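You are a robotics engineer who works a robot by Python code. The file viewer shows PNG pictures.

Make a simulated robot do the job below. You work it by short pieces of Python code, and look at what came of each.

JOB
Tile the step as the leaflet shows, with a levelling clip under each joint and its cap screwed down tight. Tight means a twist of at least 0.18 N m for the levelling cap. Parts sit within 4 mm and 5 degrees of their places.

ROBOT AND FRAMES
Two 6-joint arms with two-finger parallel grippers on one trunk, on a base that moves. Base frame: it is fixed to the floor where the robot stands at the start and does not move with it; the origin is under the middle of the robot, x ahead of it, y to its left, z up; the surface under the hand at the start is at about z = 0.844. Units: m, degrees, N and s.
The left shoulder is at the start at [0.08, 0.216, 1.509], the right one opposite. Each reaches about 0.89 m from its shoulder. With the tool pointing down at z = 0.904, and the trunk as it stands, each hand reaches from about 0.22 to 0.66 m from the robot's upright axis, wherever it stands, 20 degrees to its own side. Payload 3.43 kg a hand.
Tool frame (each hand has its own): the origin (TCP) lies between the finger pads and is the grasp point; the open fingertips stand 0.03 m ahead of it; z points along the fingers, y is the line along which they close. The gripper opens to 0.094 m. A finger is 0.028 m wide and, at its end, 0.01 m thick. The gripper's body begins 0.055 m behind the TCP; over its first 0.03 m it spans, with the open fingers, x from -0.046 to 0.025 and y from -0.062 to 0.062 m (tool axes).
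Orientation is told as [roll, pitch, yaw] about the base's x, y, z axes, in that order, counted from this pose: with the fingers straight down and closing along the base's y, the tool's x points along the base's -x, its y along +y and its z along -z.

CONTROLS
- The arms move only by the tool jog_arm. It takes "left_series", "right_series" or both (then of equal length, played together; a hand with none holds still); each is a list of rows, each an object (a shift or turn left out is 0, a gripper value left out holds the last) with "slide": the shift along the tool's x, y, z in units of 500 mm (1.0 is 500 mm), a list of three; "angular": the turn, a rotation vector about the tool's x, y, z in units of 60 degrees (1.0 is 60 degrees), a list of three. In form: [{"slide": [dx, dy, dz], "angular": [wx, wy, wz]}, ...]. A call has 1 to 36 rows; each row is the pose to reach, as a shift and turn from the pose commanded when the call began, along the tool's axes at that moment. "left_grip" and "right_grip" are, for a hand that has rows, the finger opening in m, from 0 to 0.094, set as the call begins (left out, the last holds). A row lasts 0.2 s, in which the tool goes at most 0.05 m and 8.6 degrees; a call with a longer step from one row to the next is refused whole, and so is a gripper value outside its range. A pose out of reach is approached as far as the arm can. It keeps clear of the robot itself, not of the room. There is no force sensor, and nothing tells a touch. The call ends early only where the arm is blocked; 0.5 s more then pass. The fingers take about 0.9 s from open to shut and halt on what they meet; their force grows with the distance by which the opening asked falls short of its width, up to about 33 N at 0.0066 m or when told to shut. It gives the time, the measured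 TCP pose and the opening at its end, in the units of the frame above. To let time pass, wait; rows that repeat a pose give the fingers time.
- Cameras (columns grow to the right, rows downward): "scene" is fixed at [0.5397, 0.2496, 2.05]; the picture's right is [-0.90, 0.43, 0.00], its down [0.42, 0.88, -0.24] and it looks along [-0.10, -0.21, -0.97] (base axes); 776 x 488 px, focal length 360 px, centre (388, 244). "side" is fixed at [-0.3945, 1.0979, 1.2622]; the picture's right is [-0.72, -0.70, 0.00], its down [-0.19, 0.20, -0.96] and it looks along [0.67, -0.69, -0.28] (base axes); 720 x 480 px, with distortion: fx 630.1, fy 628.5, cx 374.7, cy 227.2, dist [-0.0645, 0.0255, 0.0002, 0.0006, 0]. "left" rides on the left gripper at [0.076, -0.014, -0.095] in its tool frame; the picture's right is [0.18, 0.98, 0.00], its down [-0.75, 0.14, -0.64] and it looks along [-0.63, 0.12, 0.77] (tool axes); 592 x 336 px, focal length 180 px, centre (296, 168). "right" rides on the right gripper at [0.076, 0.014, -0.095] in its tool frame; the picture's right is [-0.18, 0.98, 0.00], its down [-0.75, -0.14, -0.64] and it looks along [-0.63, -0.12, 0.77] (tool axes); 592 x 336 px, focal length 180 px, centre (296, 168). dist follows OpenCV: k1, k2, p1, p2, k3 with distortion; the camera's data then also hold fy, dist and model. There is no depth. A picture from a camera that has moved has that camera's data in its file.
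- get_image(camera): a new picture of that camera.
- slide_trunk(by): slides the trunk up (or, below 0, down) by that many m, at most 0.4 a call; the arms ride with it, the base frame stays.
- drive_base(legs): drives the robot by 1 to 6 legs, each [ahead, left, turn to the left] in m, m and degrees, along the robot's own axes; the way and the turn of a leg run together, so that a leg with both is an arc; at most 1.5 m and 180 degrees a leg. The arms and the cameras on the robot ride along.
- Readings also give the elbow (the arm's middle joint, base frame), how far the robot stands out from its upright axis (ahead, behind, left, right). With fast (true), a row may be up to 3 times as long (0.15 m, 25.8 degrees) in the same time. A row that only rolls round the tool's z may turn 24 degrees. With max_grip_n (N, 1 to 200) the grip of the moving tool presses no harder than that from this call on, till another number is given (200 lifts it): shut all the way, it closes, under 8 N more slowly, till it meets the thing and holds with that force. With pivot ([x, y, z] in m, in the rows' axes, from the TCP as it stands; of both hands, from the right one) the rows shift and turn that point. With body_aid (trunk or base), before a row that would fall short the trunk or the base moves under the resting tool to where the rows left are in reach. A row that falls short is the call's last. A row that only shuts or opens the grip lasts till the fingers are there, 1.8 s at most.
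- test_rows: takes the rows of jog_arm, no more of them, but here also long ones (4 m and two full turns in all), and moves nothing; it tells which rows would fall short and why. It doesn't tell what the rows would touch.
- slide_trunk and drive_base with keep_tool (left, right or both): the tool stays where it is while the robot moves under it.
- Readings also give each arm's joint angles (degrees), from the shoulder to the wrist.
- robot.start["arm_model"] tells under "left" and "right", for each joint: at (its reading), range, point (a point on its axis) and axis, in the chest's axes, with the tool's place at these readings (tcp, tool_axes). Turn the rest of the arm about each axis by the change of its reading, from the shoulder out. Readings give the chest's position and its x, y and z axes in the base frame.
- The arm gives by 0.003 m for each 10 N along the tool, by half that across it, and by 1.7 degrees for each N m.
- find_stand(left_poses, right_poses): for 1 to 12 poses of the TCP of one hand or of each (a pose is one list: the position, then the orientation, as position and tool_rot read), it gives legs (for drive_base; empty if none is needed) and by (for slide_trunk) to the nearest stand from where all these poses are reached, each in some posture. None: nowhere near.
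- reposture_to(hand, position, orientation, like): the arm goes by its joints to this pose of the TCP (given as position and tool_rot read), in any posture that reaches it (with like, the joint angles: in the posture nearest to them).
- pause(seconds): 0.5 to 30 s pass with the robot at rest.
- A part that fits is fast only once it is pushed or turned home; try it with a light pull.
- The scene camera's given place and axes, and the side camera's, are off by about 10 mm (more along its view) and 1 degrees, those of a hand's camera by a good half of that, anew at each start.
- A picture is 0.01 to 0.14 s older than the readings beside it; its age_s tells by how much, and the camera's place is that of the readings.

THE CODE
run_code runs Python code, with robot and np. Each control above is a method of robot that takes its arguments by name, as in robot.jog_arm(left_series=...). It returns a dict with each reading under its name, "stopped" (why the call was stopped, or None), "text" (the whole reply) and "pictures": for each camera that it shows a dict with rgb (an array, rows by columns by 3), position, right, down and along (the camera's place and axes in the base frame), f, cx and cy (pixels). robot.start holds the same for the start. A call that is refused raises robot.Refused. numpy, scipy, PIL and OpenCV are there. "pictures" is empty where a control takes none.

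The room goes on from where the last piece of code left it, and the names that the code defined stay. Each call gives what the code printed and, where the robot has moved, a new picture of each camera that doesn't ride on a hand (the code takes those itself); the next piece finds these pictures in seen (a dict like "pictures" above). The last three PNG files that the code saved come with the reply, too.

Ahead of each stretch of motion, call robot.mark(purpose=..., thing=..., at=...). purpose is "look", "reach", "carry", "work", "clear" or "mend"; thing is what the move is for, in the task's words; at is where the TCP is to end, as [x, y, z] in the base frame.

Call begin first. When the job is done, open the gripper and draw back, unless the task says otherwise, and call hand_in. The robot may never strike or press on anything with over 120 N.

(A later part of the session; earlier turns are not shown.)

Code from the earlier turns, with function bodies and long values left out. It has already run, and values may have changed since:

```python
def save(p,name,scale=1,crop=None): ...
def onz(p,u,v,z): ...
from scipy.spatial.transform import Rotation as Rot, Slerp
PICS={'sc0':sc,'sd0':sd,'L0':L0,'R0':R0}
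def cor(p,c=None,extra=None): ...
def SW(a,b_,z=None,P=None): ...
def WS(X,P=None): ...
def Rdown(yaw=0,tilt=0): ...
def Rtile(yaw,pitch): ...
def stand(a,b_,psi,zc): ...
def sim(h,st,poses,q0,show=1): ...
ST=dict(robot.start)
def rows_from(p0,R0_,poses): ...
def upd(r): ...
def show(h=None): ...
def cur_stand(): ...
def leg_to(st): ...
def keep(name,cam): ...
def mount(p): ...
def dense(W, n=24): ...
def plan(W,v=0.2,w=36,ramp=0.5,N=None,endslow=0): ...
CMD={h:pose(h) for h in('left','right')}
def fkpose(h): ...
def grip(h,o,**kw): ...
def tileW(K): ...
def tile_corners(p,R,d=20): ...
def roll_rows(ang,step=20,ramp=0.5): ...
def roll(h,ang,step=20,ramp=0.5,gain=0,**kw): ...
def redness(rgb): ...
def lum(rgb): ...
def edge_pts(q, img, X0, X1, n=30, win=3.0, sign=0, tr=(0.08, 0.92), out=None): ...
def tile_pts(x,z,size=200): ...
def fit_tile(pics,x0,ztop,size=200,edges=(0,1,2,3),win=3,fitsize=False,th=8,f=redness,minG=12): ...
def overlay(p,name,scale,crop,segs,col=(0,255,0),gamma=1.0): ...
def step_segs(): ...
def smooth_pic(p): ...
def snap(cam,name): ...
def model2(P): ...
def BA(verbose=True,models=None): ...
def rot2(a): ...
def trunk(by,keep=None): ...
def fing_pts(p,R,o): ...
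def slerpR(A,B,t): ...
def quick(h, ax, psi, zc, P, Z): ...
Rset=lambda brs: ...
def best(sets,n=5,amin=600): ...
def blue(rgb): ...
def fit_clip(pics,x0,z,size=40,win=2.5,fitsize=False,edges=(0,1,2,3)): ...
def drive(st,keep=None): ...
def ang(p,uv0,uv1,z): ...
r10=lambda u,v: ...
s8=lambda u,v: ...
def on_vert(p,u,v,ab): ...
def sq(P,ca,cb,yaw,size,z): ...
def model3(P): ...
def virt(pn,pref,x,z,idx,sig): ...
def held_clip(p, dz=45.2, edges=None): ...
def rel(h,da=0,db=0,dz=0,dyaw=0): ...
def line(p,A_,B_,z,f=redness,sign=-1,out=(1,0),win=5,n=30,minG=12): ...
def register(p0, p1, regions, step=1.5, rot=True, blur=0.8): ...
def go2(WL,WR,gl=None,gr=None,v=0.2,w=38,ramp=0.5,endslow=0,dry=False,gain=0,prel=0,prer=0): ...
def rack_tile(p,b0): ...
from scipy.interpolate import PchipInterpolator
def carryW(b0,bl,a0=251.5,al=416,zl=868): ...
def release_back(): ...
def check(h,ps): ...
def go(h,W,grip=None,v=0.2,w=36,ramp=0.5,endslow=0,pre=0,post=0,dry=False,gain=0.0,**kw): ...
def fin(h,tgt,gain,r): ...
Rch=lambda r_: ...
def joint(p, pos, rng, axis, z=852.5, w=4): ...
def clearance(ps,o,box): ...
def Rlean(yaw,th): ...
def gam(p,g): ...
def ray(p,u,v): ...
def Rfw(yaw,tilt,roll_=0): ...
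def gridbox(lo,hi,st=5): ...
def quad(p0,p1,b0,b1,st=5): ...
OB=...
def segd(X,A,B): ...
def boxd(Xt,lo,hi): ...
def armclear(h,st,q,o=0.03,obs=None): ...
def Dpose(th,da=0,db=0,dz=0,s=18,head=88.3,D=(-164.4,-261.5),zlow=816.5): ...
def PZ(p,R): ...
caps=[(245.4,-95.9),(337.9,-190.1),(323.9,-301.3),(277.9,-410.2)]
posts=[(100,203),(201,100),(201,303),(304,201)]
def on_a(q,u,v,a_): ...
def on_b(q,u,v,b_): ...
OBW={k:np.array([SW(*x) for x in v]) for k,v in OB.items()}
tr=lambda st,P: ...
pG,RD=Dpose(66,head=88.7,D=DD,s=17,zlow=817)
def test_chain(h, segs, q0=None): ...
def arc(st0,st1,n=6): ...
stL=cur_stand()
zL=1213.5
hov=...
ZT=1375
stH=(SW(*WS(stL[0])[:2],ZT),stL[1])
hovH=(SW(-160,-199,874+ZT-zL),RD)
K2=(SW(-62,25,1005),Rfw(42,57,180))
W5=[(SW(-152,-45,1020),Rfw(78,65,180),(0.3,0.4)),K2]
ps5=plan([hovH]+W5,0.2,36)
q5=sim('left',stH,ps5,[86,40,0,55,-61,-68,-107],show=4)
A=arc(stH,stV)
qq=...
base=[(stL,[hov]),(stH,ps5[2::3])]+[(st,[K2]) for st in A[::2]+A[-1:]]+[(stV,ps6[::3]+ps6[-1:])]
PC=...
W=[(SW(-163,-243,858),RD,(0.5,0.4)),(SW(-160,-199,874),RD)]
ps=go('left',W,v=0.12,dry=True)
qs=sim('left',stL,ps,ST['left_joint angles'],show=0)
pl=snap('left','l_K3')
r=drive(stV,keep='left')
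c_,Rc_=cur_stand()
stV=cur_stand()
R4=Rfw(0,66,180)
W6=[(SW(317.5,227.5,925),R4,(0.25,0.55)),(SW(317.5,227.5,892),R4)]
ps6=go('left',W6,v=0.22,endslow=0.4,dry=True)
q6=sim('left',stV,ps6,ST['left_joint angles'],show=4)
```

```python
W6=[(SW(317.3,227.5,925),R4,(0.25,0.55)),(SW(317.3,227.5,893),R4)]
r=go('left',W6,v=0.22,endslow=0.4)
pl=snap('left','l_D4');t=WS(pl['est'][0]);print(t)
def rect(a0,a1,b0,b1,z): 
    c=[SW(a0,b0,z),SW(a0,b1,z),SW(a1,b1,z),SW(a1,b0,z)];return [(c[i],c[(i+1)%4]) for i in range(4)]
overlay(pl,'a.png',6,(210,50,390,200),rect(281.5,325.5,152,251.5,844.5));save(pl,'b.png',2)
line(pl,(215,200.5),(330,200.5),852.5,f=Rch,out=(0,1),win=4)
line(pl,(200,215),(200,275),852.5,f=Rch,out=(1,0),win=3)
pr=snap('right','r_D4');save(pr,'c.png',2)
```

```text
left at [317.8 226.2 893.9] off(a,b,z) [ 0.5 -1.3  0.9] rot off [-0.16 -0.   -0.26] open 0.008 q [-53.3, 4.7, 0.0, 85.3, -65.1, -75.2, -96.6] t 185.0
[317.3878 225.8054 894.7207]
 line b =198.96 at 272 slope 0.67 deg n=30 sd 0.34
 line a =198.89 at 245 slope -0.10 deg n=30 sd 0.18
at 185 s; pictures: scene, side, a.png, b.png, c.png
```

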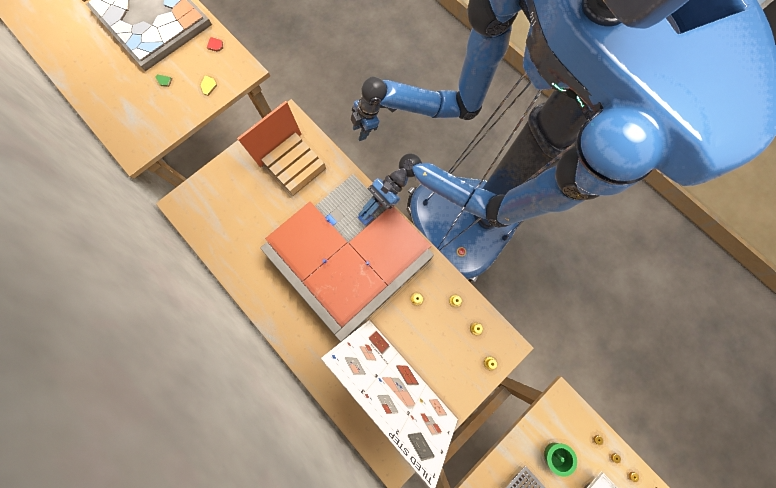

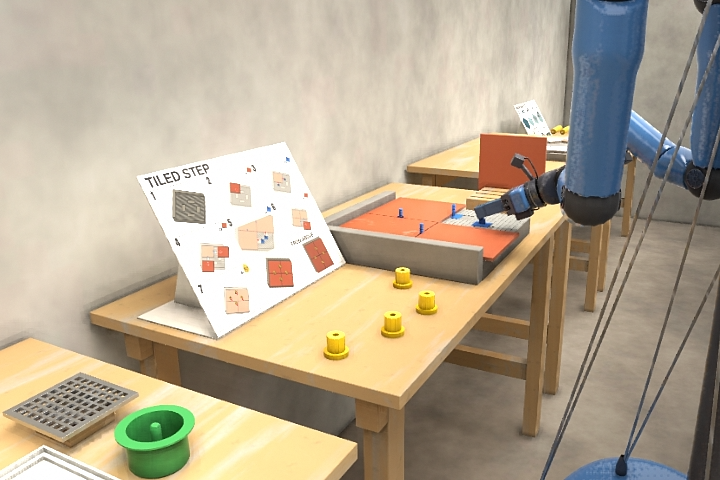

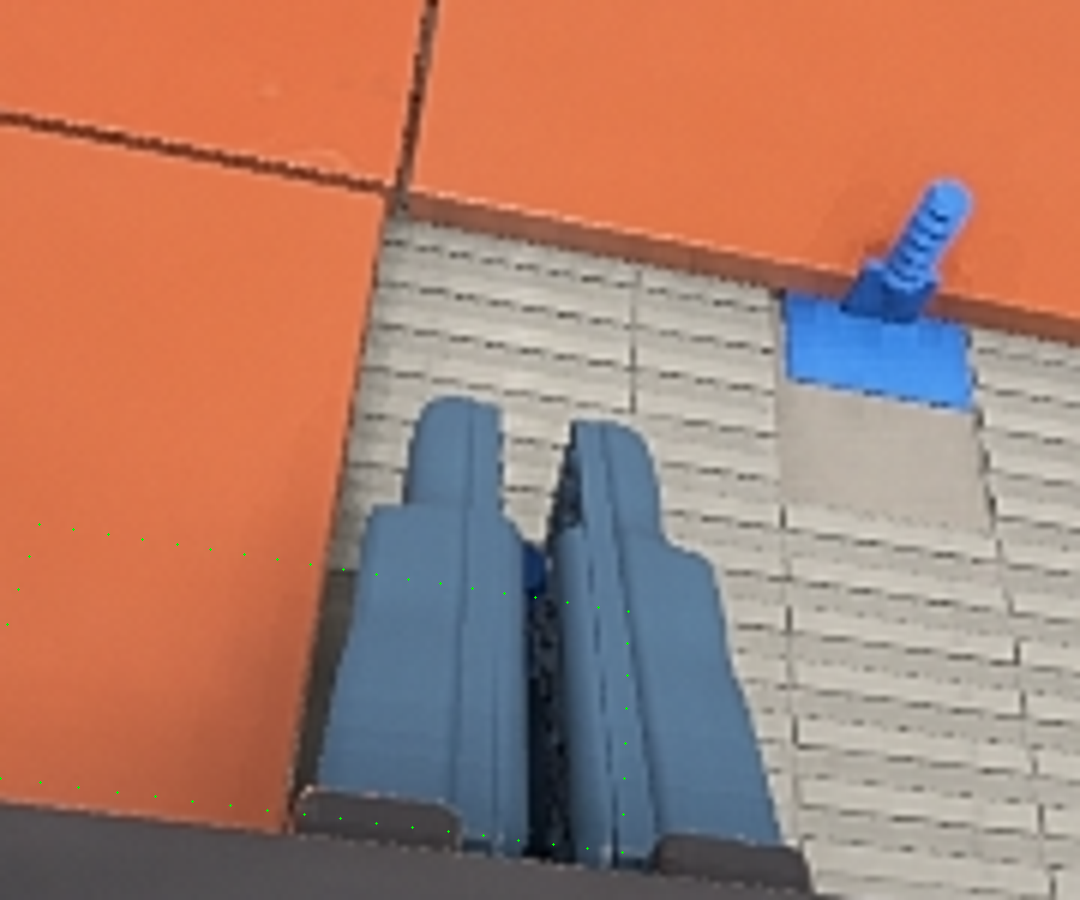

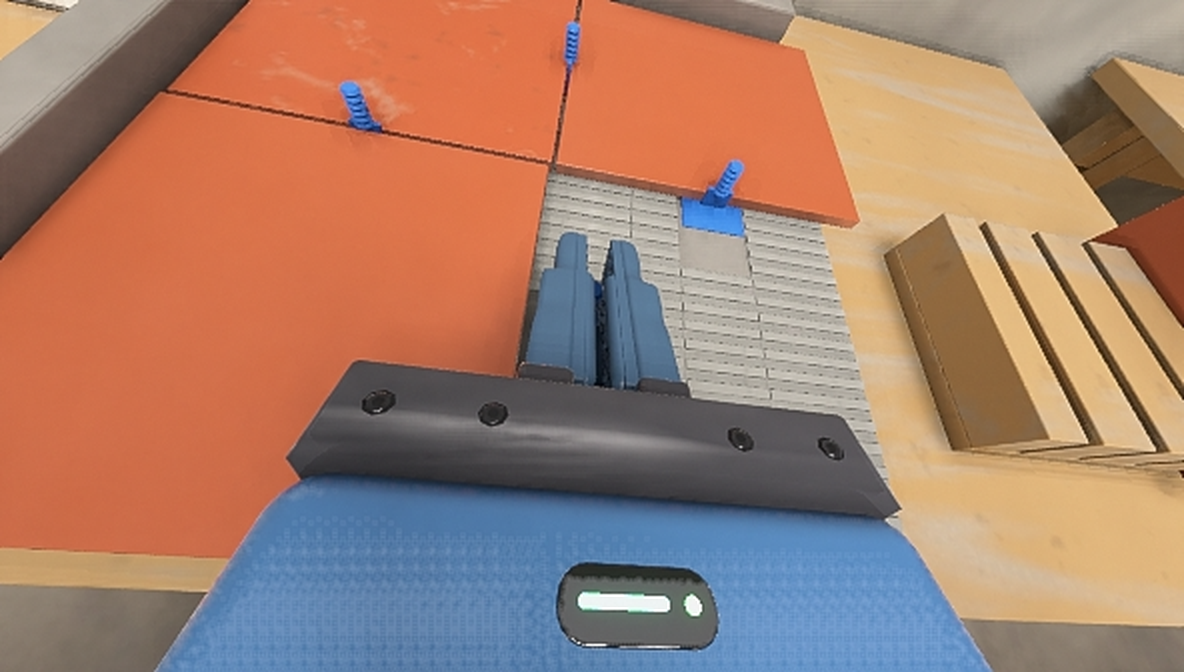

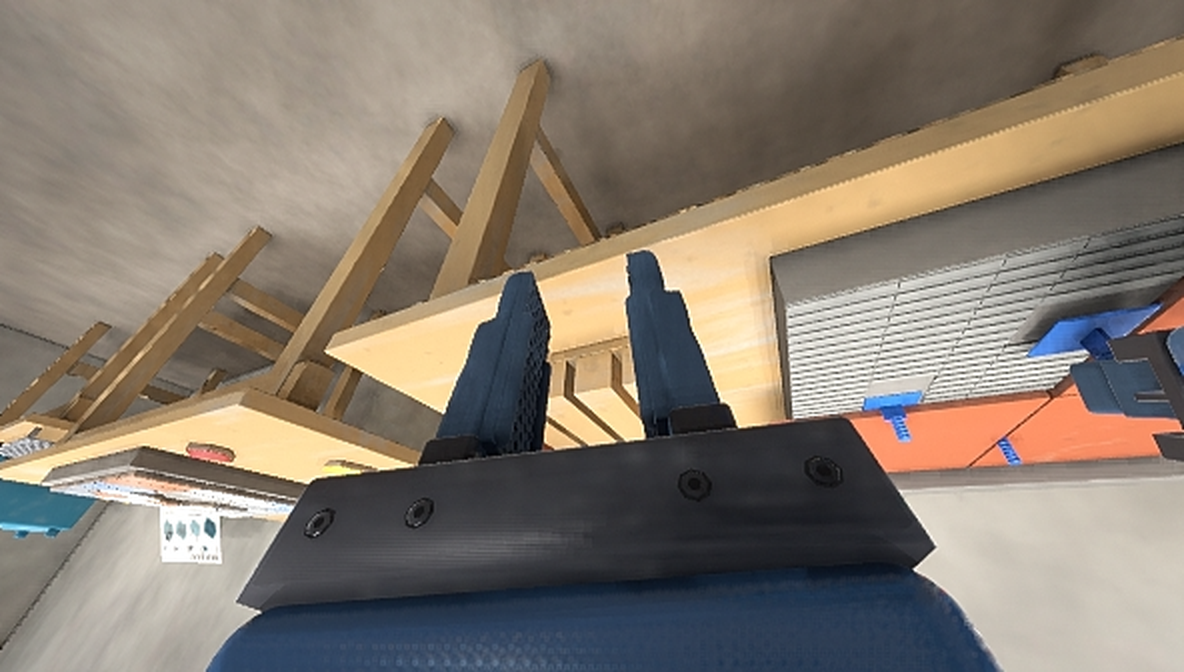

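```python
r=go('left',[(SW(317.1,227.0,880.6),R4)],v=0.05,endslow=0.2)
pl=snap('left','l_D5');t=WS(pl['est'][0]);print(t)
d,w=register(PICS['l_D4'],pl,[(205,270,205,378,844.5),(270,330,265,378,844.5)])
pr=snap('right','r_D5');save(pr,'a.png',10,crop=(490,125,592,200));save(PICS['r_D4'],'b.png',10,crop=(490,125,592,200))
pd=snap('side','d_D5');save(pd,'c.png',12,crop=(450,195,520,245))
```

```text
left at [317.9 225.1 882.7] off(a,b,z) [ 0.8 -1.9  2.1] rot off [-0.12 -0.3  -0.07] open 0.008 q [-53.3, 5.2, 0.0, 82.6, -65.9, -74.3, -94.5] t 186.1
[317.6318 225.3591 883.898 ]
 motion a,b,z [ -0.37   0.96 -11.44] rot [-0.001 -0.408  0.083] n 3111 rms 3.4
at 186 s; pictures: scene, side, a.png, b.png, c.png
```

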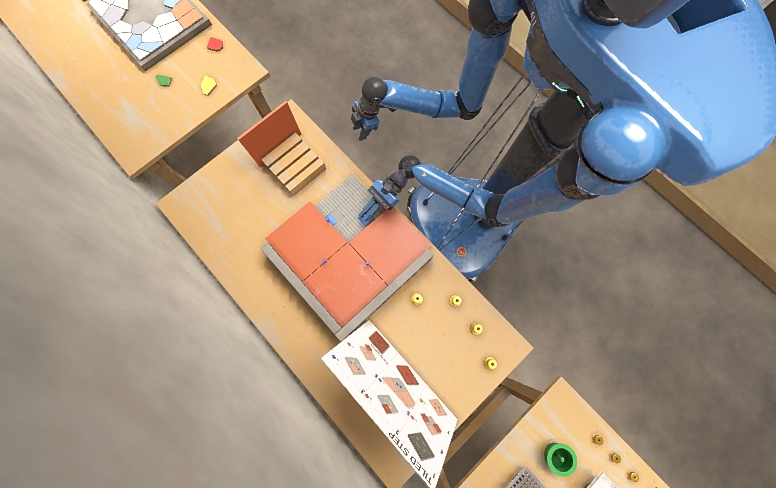

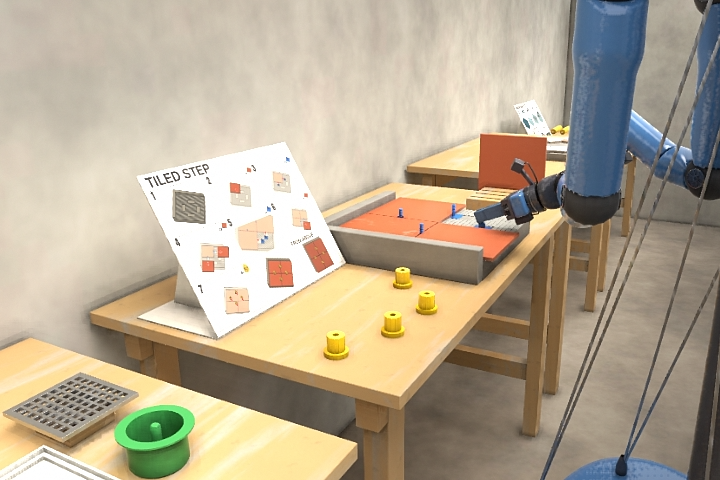

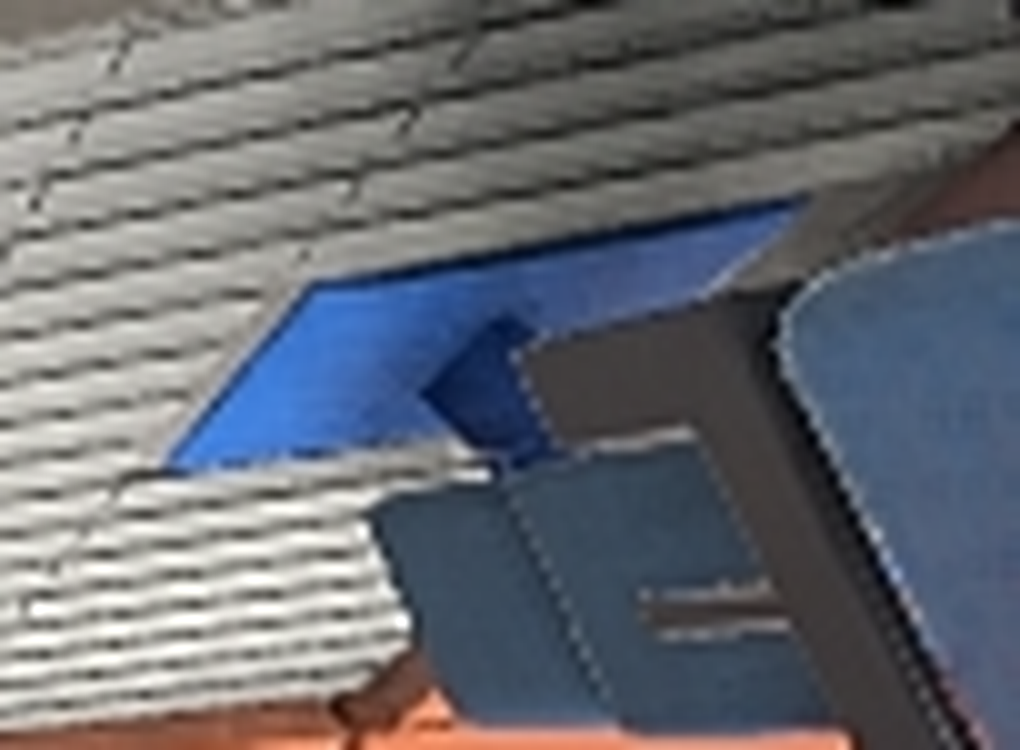

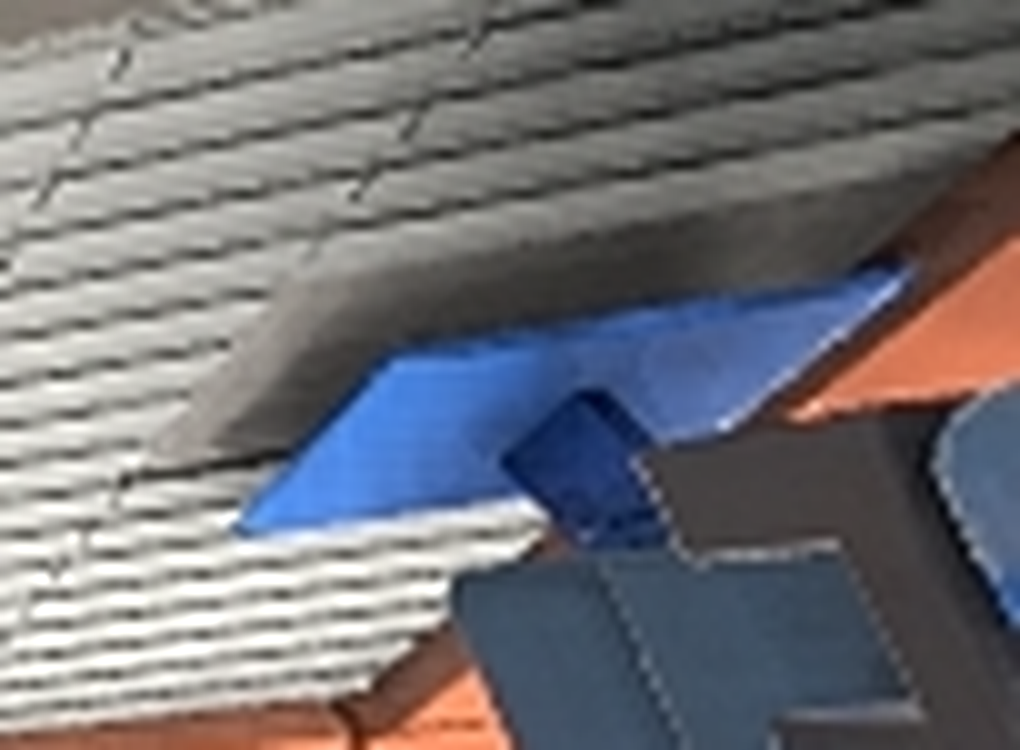

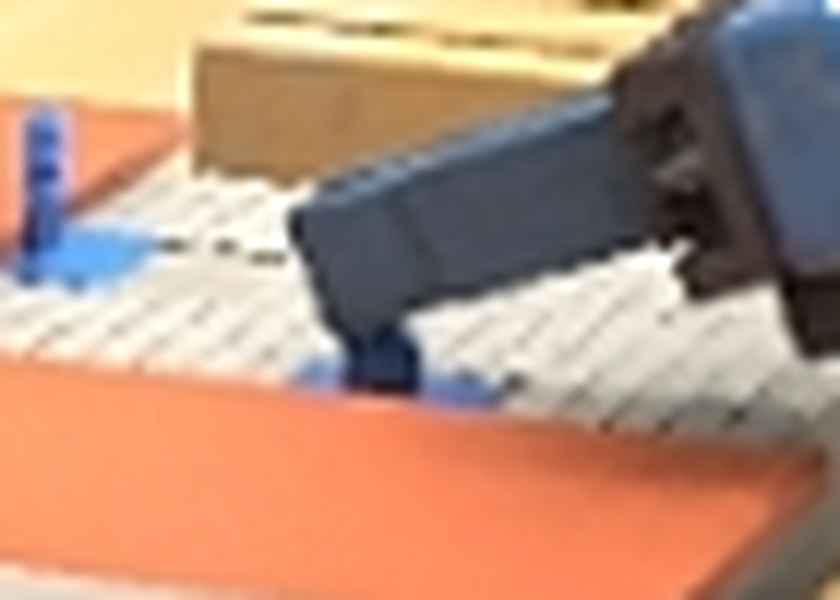

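```python
r=go('left',[(SW(317.3,223.5,879.6),R4,(0.4,0.1)),(SW(317.3,199.3,879.6),R4)],v=0.045,endslow=0.3)
pl=snap('left','l_D6');t=WS(pl['est'][0]);print(t)
d,w=register(PICS['l_D5'],pl,[(205,270,205,378,844.5),(270,330,265,378,844.5)])
pr=snap('right','r_D6');save(pr,'a.png',10,crop=(490,125,592,200))
save(pl,'b.png',6,crop=(210,50,390,200))
line(pl,(215,200),(255,200),852.5,f=Rch,out=(0,1),win=4)
```

```text
left at [319.1 200.2 881.7] off(a,b,z) [1.8 0.9 2.1] rot off [-0.36 -0.3  -0.42] open 0.008 q [-52.4, 0.9, 0.0, 87.6, -65.7, -73.4, -95.3] t 187.8
[318.7054 200.0297 882.7972]
 motion a,b,z [  0.81 -25.62  -1.52] rot [-0.541 -0.25  -0.454] n 3552 rms 3.5
 line b =197.74 at 235 slope -0.55 deg n=30 sd 0.26
at 188 s; pictures: scene, side, a.png, b.png
```

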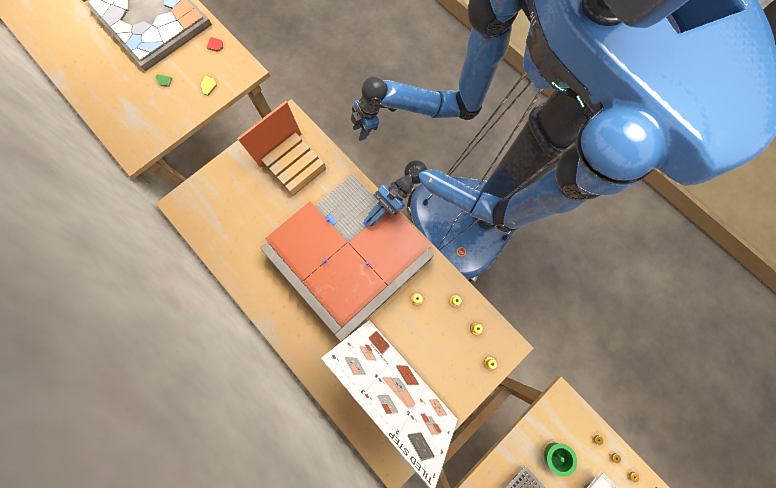

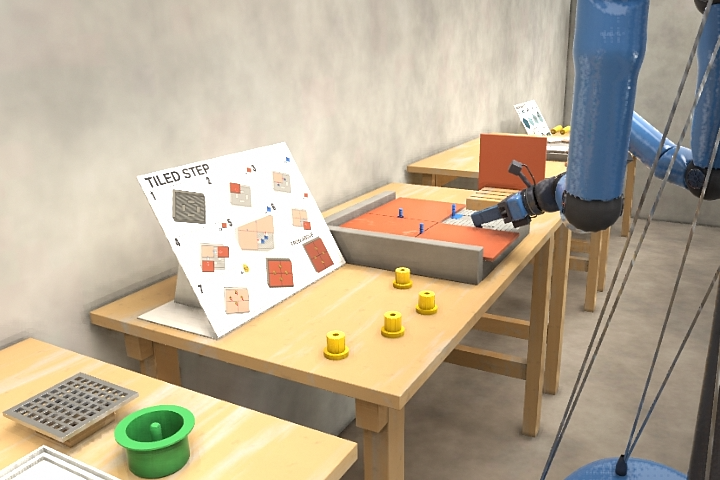

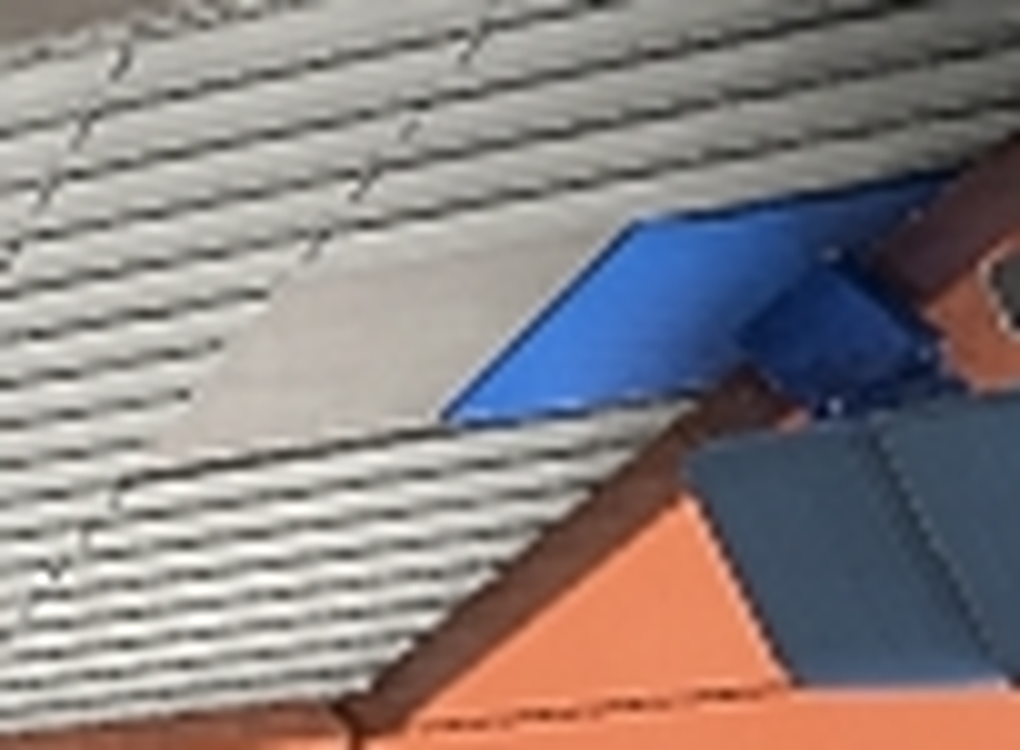

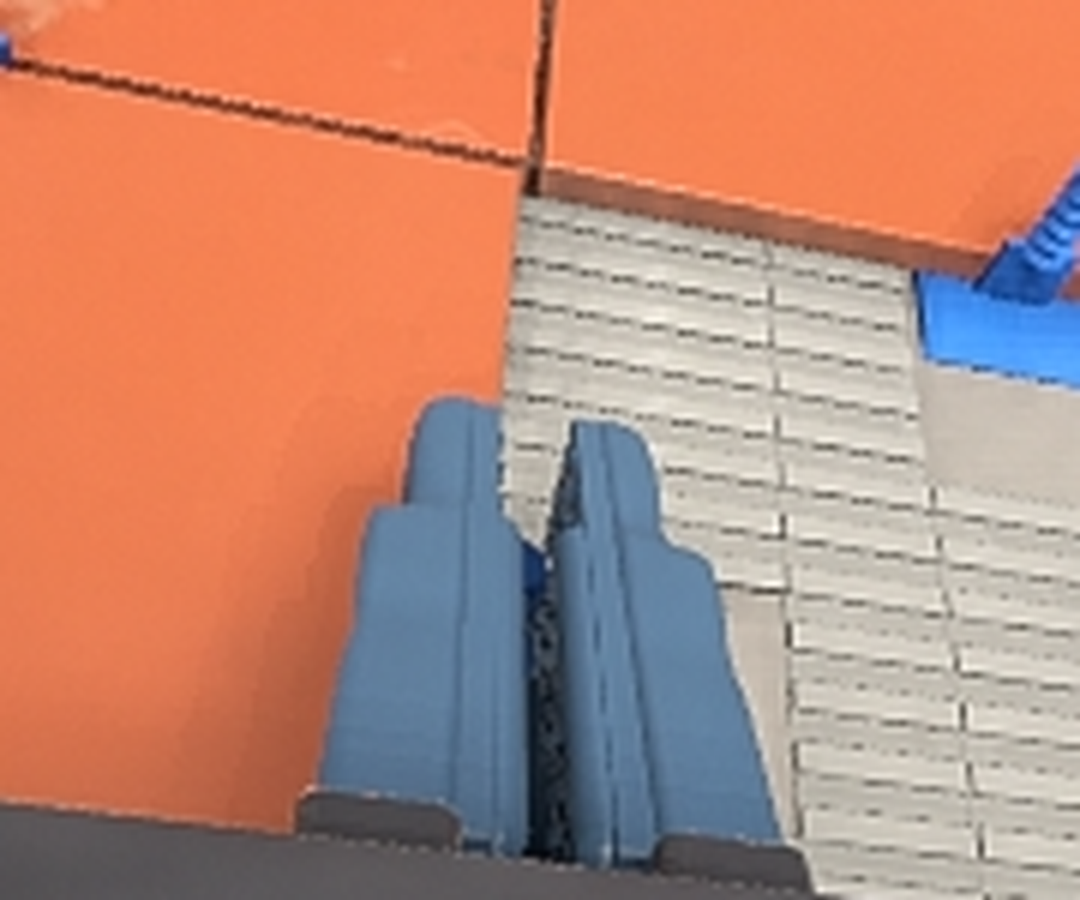

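```python
OB['posts']=np.r_[OB['posts'],gridbox((300,197,845),(308,205,877),4)];OBW['posts']=np.array([SW(*x) for x in OB['posts']])
stV=cur_stand()
WR=[(SW(440,520,1035),Rfw(-40,28,25),(0.45,0.4)),(SW(251.5,648,1058),Rdown(0))]
psr=go('right',WR,dry=True,v=0.2);qr=sim('right',stV,psr,ST['right_joint angles'],show=2);print([min(armclear('right',stV,q_,0.034).values()) for q_ in qr])
def carry4(b0,bl,a0=251.5,al=416,zl=866):
    K=np.array([(a0,b0-25,1054,-7,2),(258,b0-72,1049,-36,11),(298,(b0-75+bl)/2+28,1012,-64,34),(362,bl+47,950,-82,62),(405,bl+7,895,-89,84),(al,bl,zl,-90,90)],float)
    f=PchipInterpolator(np.arange(len(K)),K);W=[(SW(a0,b0,1055),Rtile(0,0),(0.2,0.5))]
    return W+[(SW(*k[:3]),Rtile(k[3],k[4])) for k in f(np.linspace(0,len(K)-1,11))]
Wc=carry4(648,311)
psc=plan([(SW(251.5,648,990),Rdown(0))]+Wc,0.18,34,0.8,endslow=0.6);qc=sim('right',stV,psc,qr[-1],show=2)
```

```text
12 rows every row is in reach
0 [492. 459. 925.] [  16.   -8.  126.    0. -102.  -22.] err 0.0 elb [ 0.06 -0.21  1.01] wr [ 0.35 -0.29  1.12]
2 [468. 487. 975.] [  17.   -3.  129.   -0. -105.  -23.] err 0.0 elb [ 0.1  -0.22  1.01] wr [ 0.37 -0.3   1.17]
4 [ 428.  525. 1024.] [  18.    9.  125.   -0. -110.  -25.] err 0.0 elb [ 0.17 -0.24  1.02] wr [ 0.41 -0.32  1.21]
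6 [ 369.  568. 1044.] [  18.   24.  108.    0. -114.  -29.] err 0.0 elb [ 0.25 -0.27  1.06] wr [ 0.5  -0.35  1.24]
8 [ 306.  611. 1051.] [  17.   40.   82.    0. -114.  -33.] err 0.0 elb [ 0.33 -0.29  1.12] wr [ 0.6  -0.38  1.25]
10 [ 255.  645. 1058.] [  17.   57.   50.    0. -106.  -37.] err 0.0 elb [ 0.39 -0.31  1.2 ] wr [ 0.69 -0.4   1.26]
11 [ 252.  648. 1058.] [  17.   58.   47.   -0. -105.  -37.] err 0.0 elb [ 0.39 -0.31  1.21] wr [ 0.7  -0.4   1.26]
[(147, 'fing'), (143, 'fing'), (146, 'fing'), (134, 'fing'), (102, 'fing'), (70, 'fing'), (43, 'fing'), (25, 'fing'), (11, 'fing'), (13, 'fing'), (15, 'fing'), (16, 'fing')]
0 [252. 648. 992.] [ 17.  57.  37.  -0. -95. -37.] err 0.0 elb [ 0.39 -0.31  1.21] wr [ 0.7 -0.4  1.2]
2 [ 252.  648. 1026.] [  17.   57.   43.   -0. -101.  -37.] err 0.0 elb [ 0.39 -0.31  1.21] wr [ 0.7  -0.4   1.23]
4 [ 252.  623. 1054.] [  15.   55.   53.    2. -109.  -27.] err 0.0 elb [ 0.39 -0.3   1.2 ] wr [ 0.69 -0.38  1.26]
6 [ 254.  605. 1052.] [  15.   53.   58.    6. -111.  -13.] err 0.0 elb [ 0.38 -0.3   1.18] wr [ 0.68 -0.38  1.26]
8 [ 258.  580. 1049.] [  15.   48.   65.   11. -113.    2.] err 0.0 elb [ 0.36 -0.29  1.16] wr [ 0.66 -0.37  1.25]
10 [ 267.  548. 1041.] [  15.   41.   77.   18. -114.   17.] err 0.0 elb [ 0.33 -0.29  1.12] wr [ 0.62 -0.36  1.24]
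12 [ 281.  510. 1028.] [  15.   31.   90.   25. -110.   30.] err 0.0 elb [ 0.29 -0.27  1.08] wr [ 0.57 -0.35  1.21]
14 [ 300.  468. 1010.] [  15.   19.  103.   31. -102.   40.] err 0.0 elb [ 0.23 -0.26  1.04] wr [ 0.51 -0.33  1.18]
16 [323. 422. 989.] [ 14.   5. 113.  34. -87.  46.] err 0.0 elb [ 0.15 -0.23  1.02] wr [ 0.44 -0.3   1.13]
18 [349. 379. 963.] [ 11.  -9. 118.  38. -66.  45.] err 0.0 elb [ 0.06 -0.21  1.01] wr [ 0.37 -0.27  1.08]
20 [374. 346. 936.] [  7. -21. 115.  50. -42.  35.] err 0.0 elb [-0.01 -0.2   1.02] wr [ 0.3  -0.24  1.01]
22 [397. 324. 906.] [  3. -26. 106.  87. -26.  -1.] err 0.0 elb [-0.05 -0.21  1.03] wr [ 0.26 -0.23  0.94]
24 [412. 314. 879.] [  0. -26.  96. 128. -27. -42.] err 0.0 elb [-0.05 -0.22  1.03] wr [ 0.24 -0.22  0.89]
26 [416. 311. 867.] [ -1. -25.  91. 138. -31. -52.] err 0.0 elb [-0.04 -0.22  1.03] wr [ 0.23 -0.21  0.87]
27 [416. 311. 866.] [ -1. -25.  91. 138. -31. -53.] err 0.0 elb [-0.04 -0.22  1.03] wr [ 0.23 -0.21  0.87]
at 188 s; pictures: scene, side
```

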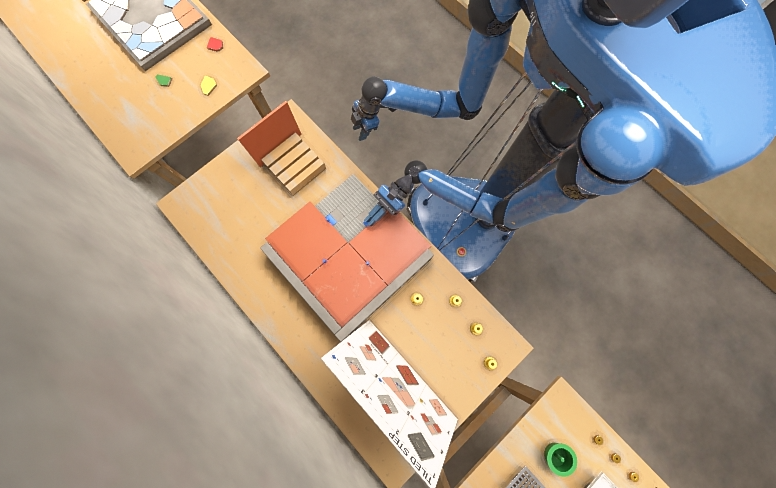

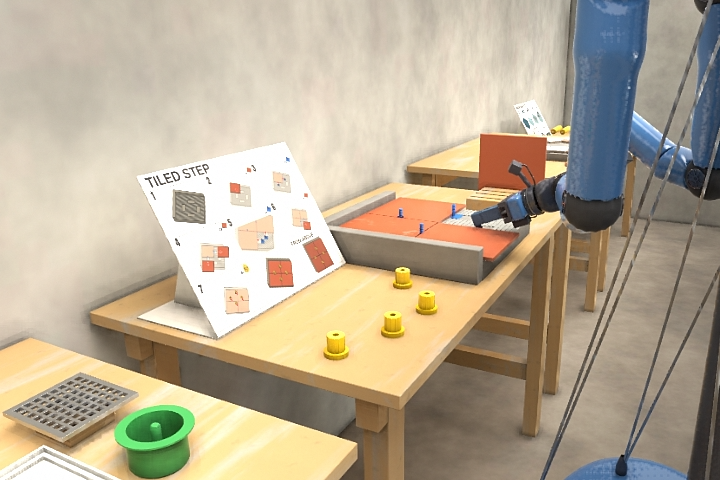

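```python
def tileclear(p,R,obs=('tiles','posts','kerb','rackb')):
    return {k:int(boxd((OBW[k]-p)@R*1000,(-100,-4,-22),(100,4,178)).min()) for k in obs}
OB['rackb']=gridbox((174,476,840),(330,700,851.5),6);OBW['rackb']=np.array([SW(*x) for x in OB['rackb']])
print([tuple(tileclear(p,R).values()) for p,R in psc]);print([int(min(WS(c)[2] for c in tile_corners(p,R,22))) for p,R in psc])
def spline_path(K,Rf,n=16):
    f=PchipInterpolator(np.arange(len(K)),np.array(K,float));return [(SW(*k[:3]),Rf(*k[3:])) for k in f(np.linspace(0,len(K)-1,n))][1:]
t=WS(CMD['left'][0])
KL=[(t[0],t[1],t[2],66,180),(t[0]+2,t[1],912,64,182),(300,130,935,38,270),(268,0,930,15,400),(248,-85,908,3,490),(245.4,-95.9,886,0,512)]
WL=spline_path(KL,lambda ti,ro:Rfw(0,ti,ro),21)
def go2f(WL,WR,gl=None,gr=None,v=0.2,w=90,ramp=0.5,endslow=0,dry=False,prel=0,prer=0,**kw):
    pl=[CMD['left']]*prel+plan([CMD['left']]+WL,v,w,ramp,endslow=endslow);pr=[CMD['right']]*prer+plan([CMD['right']]+WR,v,36,ramp,endslow=endslow)
    n=max(len(pl),len(pr));pl+=[pl[-1]]*(n-len(pl));pr+=[pr[-1]]*(n-len(pr))
    a=dict(left_series=rows_from(*CMD['left'],pl),right_series=rows_from(*CMD['right'],pr))
    t=robot.test_rows(**a)['text']
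    if dry: print(n,t);return pl,pr
    assert t.startswith('every'),t
    if gl is not None: a['left_grip']=gl
    if gr is not None: a['right_grip']=gr
    r=upd(robot.jog_arm(**a,fast=True,**kw));fin('left',pl[-1],0,r);fin('right',pr[-1],0,r);return r
WR=[(SW(440,520,1040),Rfw(-40,30,25),(0.45,0.4)),(SW(251.5,648,1060),Rdown(0))]
pl_,pr_=go2f(WL,WR,dry=True,prel=3,endslow=0.3)
ql=sim('left',stV,pl_,ST['left_joint angles'],show=2);print([min(armclear('left',stV,q_,0.05).values()) for q_ in ql])
print([round(np.degrees(Rot.from_matrix(a[1].T@b[1]).magnitude())) for a,b in zip(pl_[:-1],pl_[1:])])
```

```text
[(240, 336, 304, 0), (240, 336, 304, 0), (240, 336, 304, 0), (233, 328, 299, 24), (214, 308, 289, 24), (201, 292, 287, 23), (187, 274, 285, 23), (167, 250, 281, 22), (145, 221, 273, 21), (120, 192, 263, 19), (95, 161, 251, 17), (72, 131, 238, 15), (50, 102, 225, 13), (32, 75, 213, 11), (18, 51, 203, 10), (10, 32, 195, 9), (7, 18, 191, 9), (7, 9, 189, 15), (8, 4, 191, 28), (10, 3, 195, 40), (13, 5, 202, 49), (19, 10, 210, 56), (25, 16, 218, 61), (23, 10, 214, 64), (19, 7, 212, 65), (15, 6, 211, 65), (14, 6, 211, 65), (13, 5, 211, 65)]
[813, 824, 848, 876, 875, 875, 874, 874, 873, 871, 869, 867, 865, 864, 863, 862, 862, 863, 864, 866, 869, 872, 874, 875, 872, 868, 866, 865]
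26 every row is in reach
0 [317. 199. 880.] [-52.   1.  87. -66. -73. -95.] err 0.0 elb [0.11 0.18 1.01] wr [ 0.3  -0.07  0.96]
2 [317. 199. 880.] [-52.   1.  87. -66. -73. -95.] err 0.0 elb [0.11 0.18 1.01] wr [ 0.3  -0.07  0.96]
4 [319. 199. 910.] [ -52.    1.   94.  -62.  -76. -100.] err 0.0 elb [0.11 0.18 1.01] wr [ 0.3  -0.07  1.  ]
6 [312. 174. 927.] [-46.  -1. 105. -48. -81. -80.] err 0.0 elb [0.1  0.19 1.01] wr [ 0.32 -0.04  1.05]
8 [305. 147. 933.] [-40.  -2. 111. -37. -86. -55.] err 0.0 elb [0.1  0.2  1.01] wr [ 0.34 -0.    1.08]
10 [297. 117. 935.] [-32.  -2. 116. -28. -91. -29.] err 0.0 elb [0.1  0.2  1.01] wr [0.36 0.04 1.1 ]
12 [288.  83. 934.] [-25.  -3. 118. -20. -95.  -1.] err 0.0 elb [0.1  0.21 1.01] wr [0.37 0.08 1.11]
14 [279.  47. 933.] [-16.  -3. 120. -14. -99.  27.] err 0.0 elb [0.1  0.21 1.01] wr [0.39 0.12 1.12]
16 [271.  11. 931.] [  -8.   -2.  120.   -8. -103.   55.] err 0.0 elb [0.11 0.21 1.01] wr [0.4  0.17 1.13]
18 [262. -24. 927.] [  -1.   -0.  118.   -5. -107.   84.] err 0.0 elb [0.11 0.22 1.01] wr [0.41 0.21 1.13]
20 [254. -58. 919.] [   6.    1.  116.   -2. -110.  113.] err 0.0 elb [0.12 0.22 1.01] wr [0.42 0.25 1.12]
22 [248. -87. 905.] [  11.    3.  111.   -0. -112.  143.] err 0.0 elb [0.13 0.23 1.01] wr [0.43 0.29 1.11]
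24 [245. -96. 888.] [  13.    4.  107.   -0. -111.  159.] err 0.0 elb [0.14 0.23 1.01] wr [0.44 0.3  1.09]
25 [245. -96. 886.] [  13.    4.  107.    0. -111.  160.] err 0.0 elb [0.14 0.23 1.01] wr [0.44 0.3  1.09]
[(0, 'fing'), (0, 'fing'), (0, 'fing'), (0, 'fing'), (7, 'fing'), (19, 'fing'), (28, 'fing'), (31, 'fing'), (33, 'fing'), (36, 'fing'), (36, 'fing'), (37, 'fing'), (39, 'fing'), (42, 'fing'), (29, 'fing'), (23, 'fing'), (20, 'fing'), (18, 'fing'), (16, 'fing'), (14, 'fing'), (15, 'fing'), (19, 'fing'), (24, 'fing'), (27, 'fing'), (25, 'fing'), (24, 'fing')]
[0, 0, 0, 2, 17, 18, 18, 18, 18, 18, 18, 18, 18, 18, 18, 18, 18, 18, 18, 18, 18, 17, 12, 5, 1]
at 188 s; pictures: scene, side
```

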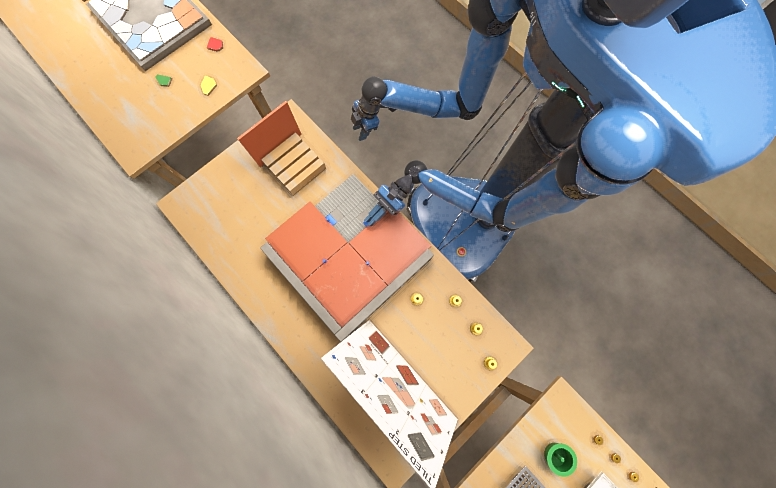

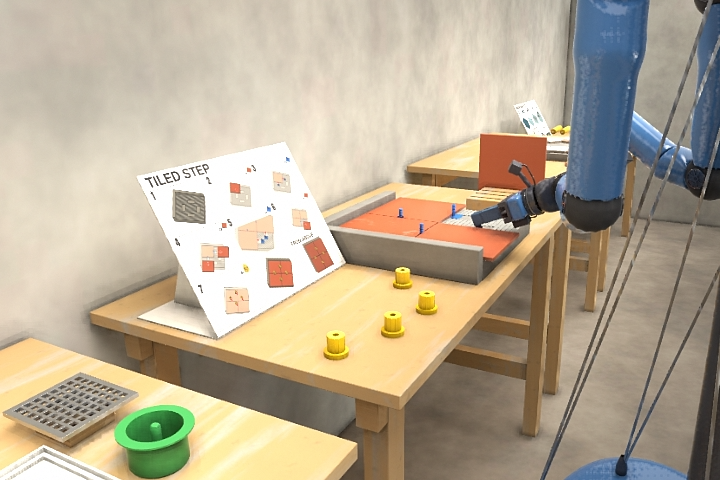

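```python
KL=[(t[0],t[1],t[2],66,180),(t[0]+2,t[1],918,65,180),(300,130,940,38,270),(268,0,935,15,400),(248,-85,910,3,490),(245.4,-95.9,886,0,512)]
WL=spline_path(KL,lambda ti,ro:Rfw(0,ti,ro),21)
robot.mark(purpose='reach',thing='tile',at=SW(251.5,648,1060).tolist())
r=go2f(WL,WR,gl=0.052,gr=0.034,prel=3,prer=2,endslow=0.3)
pl=snap('left','l_cap1');save(pl,'a.png',2)
pr=snap('right','r_T4a');save(pr,'b.png',2)
print(rack_tile(pr,648))
```

```text
left at [245.8 -96.3 884.7] off(a,b,z) [ 0.4 -0.4 -1.3] rot off [-0.05 -0.09  0.  ] open 0.0516 q [13.2, 3.3, 0.0, 107.3, 0.0, -110.6, 159.6] t 194.0
right at [ 253.5  648.7 1060.7] off(a,b,z) [2.  0.7 0.7] rot off [-0.1 -0.   0. ] open 0.0339 q [16.7, 57.9, 0.0, 48.6, -0.1, -106.3, -37.4] t 194.0
 line b =654.15 at 305 slope -0.26 deg n=23 sd 0.38
 line b =646.50 at 305 slope 0.01 deg n=30 sd 0.05
650.3256279190057
at 194 s; pictures: scene, side, a.png, b.png
```

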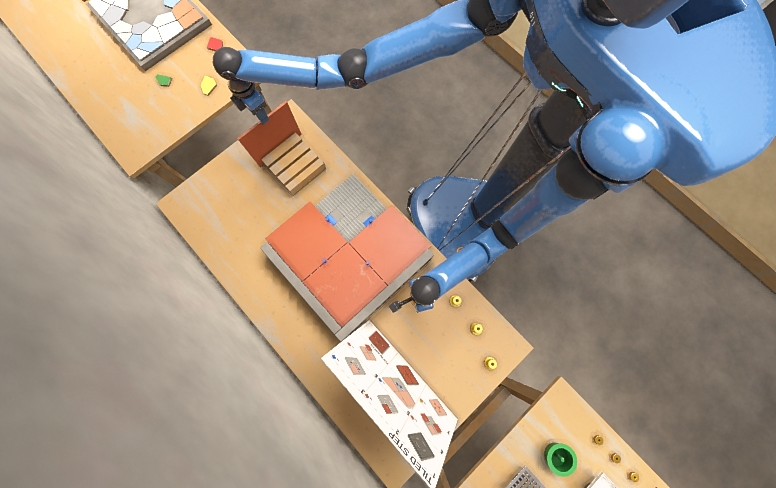

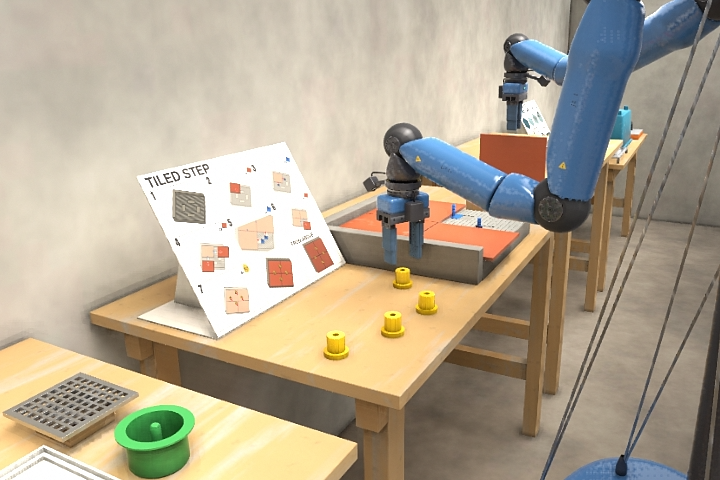

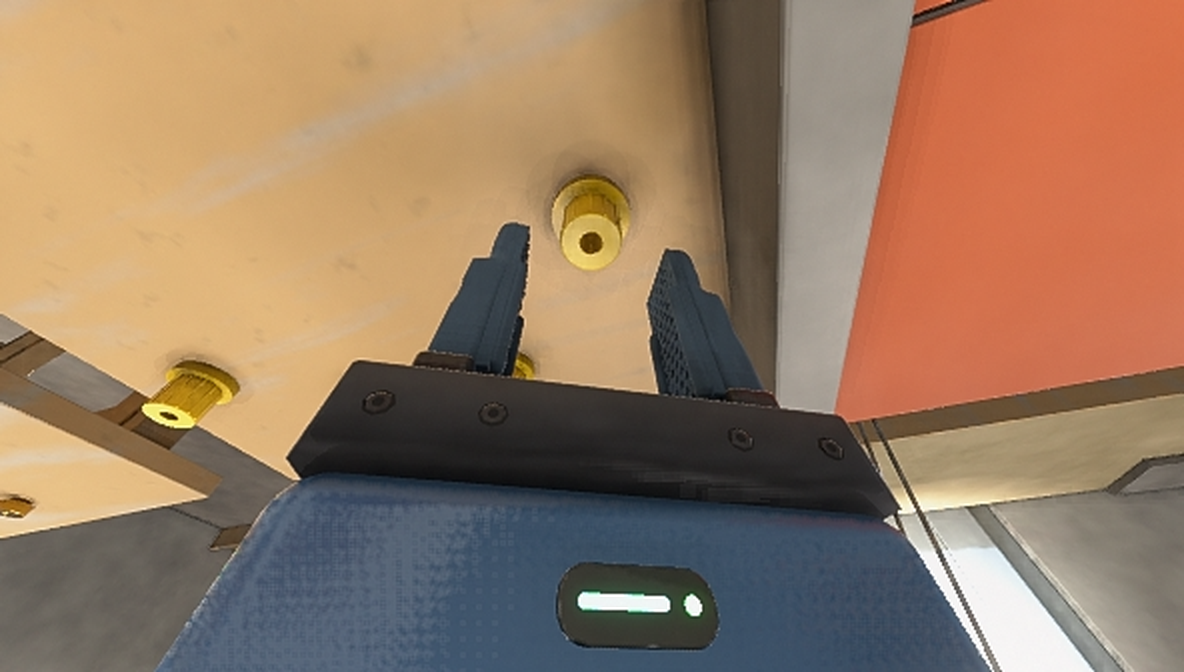

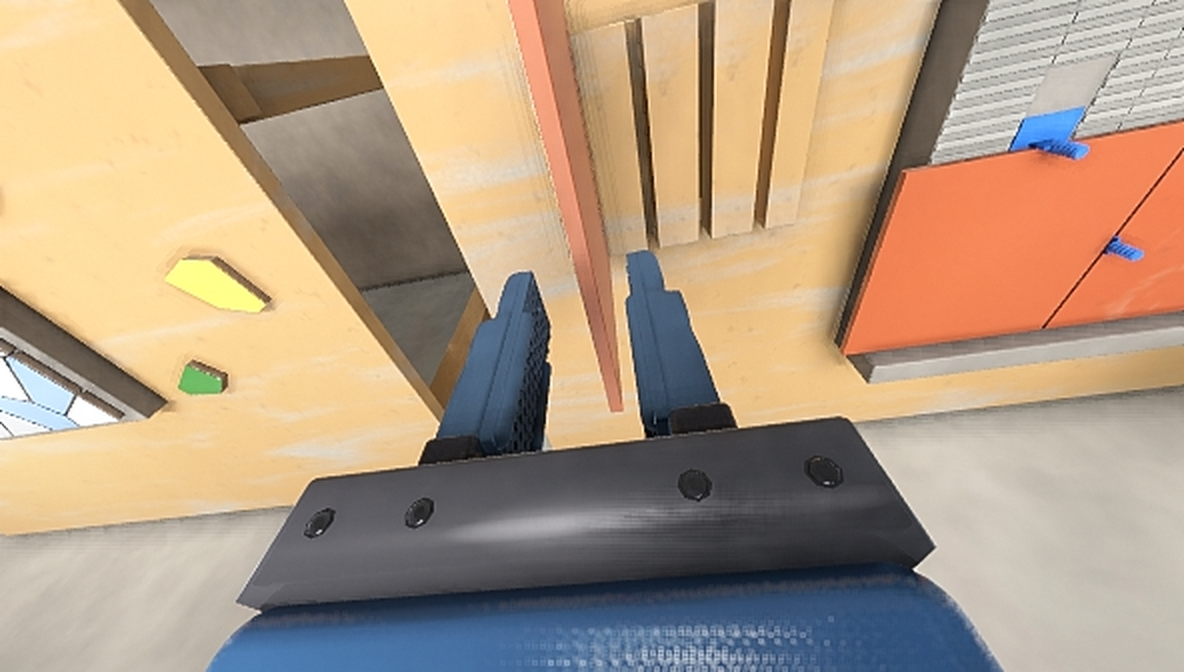

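```python
q=cor(pr);print(WS(onz(q,616/2,411/2,1.012)).round(1),WS(pr['est'][0]))
line(pr,(151.5,648),(151.5,653),1012,out=(-1,0),win=5,n=8,f=lambda r_:r_[...,0].astype(float)-r_[...,1])
b0=650.0
robot.mark(purpose='reach',thing='tile',at=SW(251.5,b0,990).tolist())
r=go('right',[(SW(250.5,b0-0.3,990),Rdown(0))],v=0.14,endslow=0.2)
r=grip('right',0.0)
pr=snap('right','r_T4b');save(pr,'a.png',2)
def carry4(b0,bl,a0=250.5,al=416,zl=866):
    K=np.array([(a0,b0-25,1054,-7,2),(256,b0-70,1049,-37,12),(292,(b0-75+bl)/2+40,1018,-66,36),(356,bl+62,962,-83,64),(404,bl+12,908,-89,85),(al,bl,zl,-90,90)],float)
    f=PchipInterpolator(np.arange(len(K)),K);W=[(SW(a0,b0,1055),Rtile(0,0),(0.2,0.5))]
    return W+[(SW(*k[:3]),Rtile(k[3],k[4])) for k in f(np.linspace(0,len(K)-1,11))]
Wc=carry4(b0,312.5,zl=868)
psc=go('right',Wc,v=0.18,w=34,ramp=0.8,endslow=0.6,dry=True)
print([tuple(tileclear(p,R).values()) for p,R in psc])
```

```text
[ 154.3  650.7 1012. ] [ 253.156   648.9769 1060.4907]
 line a =153.51 at 650 slope 5.57 deg n=8 sd 0.09
right at [250.7 650.4 990.5] off(a,b,z) [0.2 0.7 0.5] rot off [-0.1 -0.   0. ] open 0.0339 q [16.6, 57.4, 0.0, 36.8, -0.1, -94.2, -37.3] t 195.6
right at [249.2 650.7 989.2] off(a,b,z) [-1.3  1.  -0.8] rot off [-0.1 -0.   0. ] open 0.0123 q [16.6, 57.3, 0.0, 37.0, -0.1, -94.2, -37.3] t 196.7
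28 rows every row is in reach
[(241, 338, 305, 0), (241, 338, 305, 0), (241, 338, 305, 0), (234, 330, 299, 24), (215, 309, 290, 24), (202, 293, 288, 23), (187, 274, 286, 23), (168, 249, 282, 22), (145, 221, 275, 21), (121, 192, 265, 20), (96, 163, 253, 20), (73, 134, 240, 19), (52, 105, 226, 19), (35, 78, 213, 19), (24, 53, 202, 19), (19, 30, 193, 20), (20, 12, 187, 22), (22, 4, 185, 23), (24, 1, 186, 26), (27, 3, 191, 35), (31, 7, 198, 45), (35, 13, 208, 55), (40, 20, 220, 62), (35, 17, 218, 65), (25, 9, 214, 65), (19, 8, 213, 64), (16, 7, 212, 64), (16, 7, 212, 64)]
at 197 s; pictures: scene, side, a.png
```

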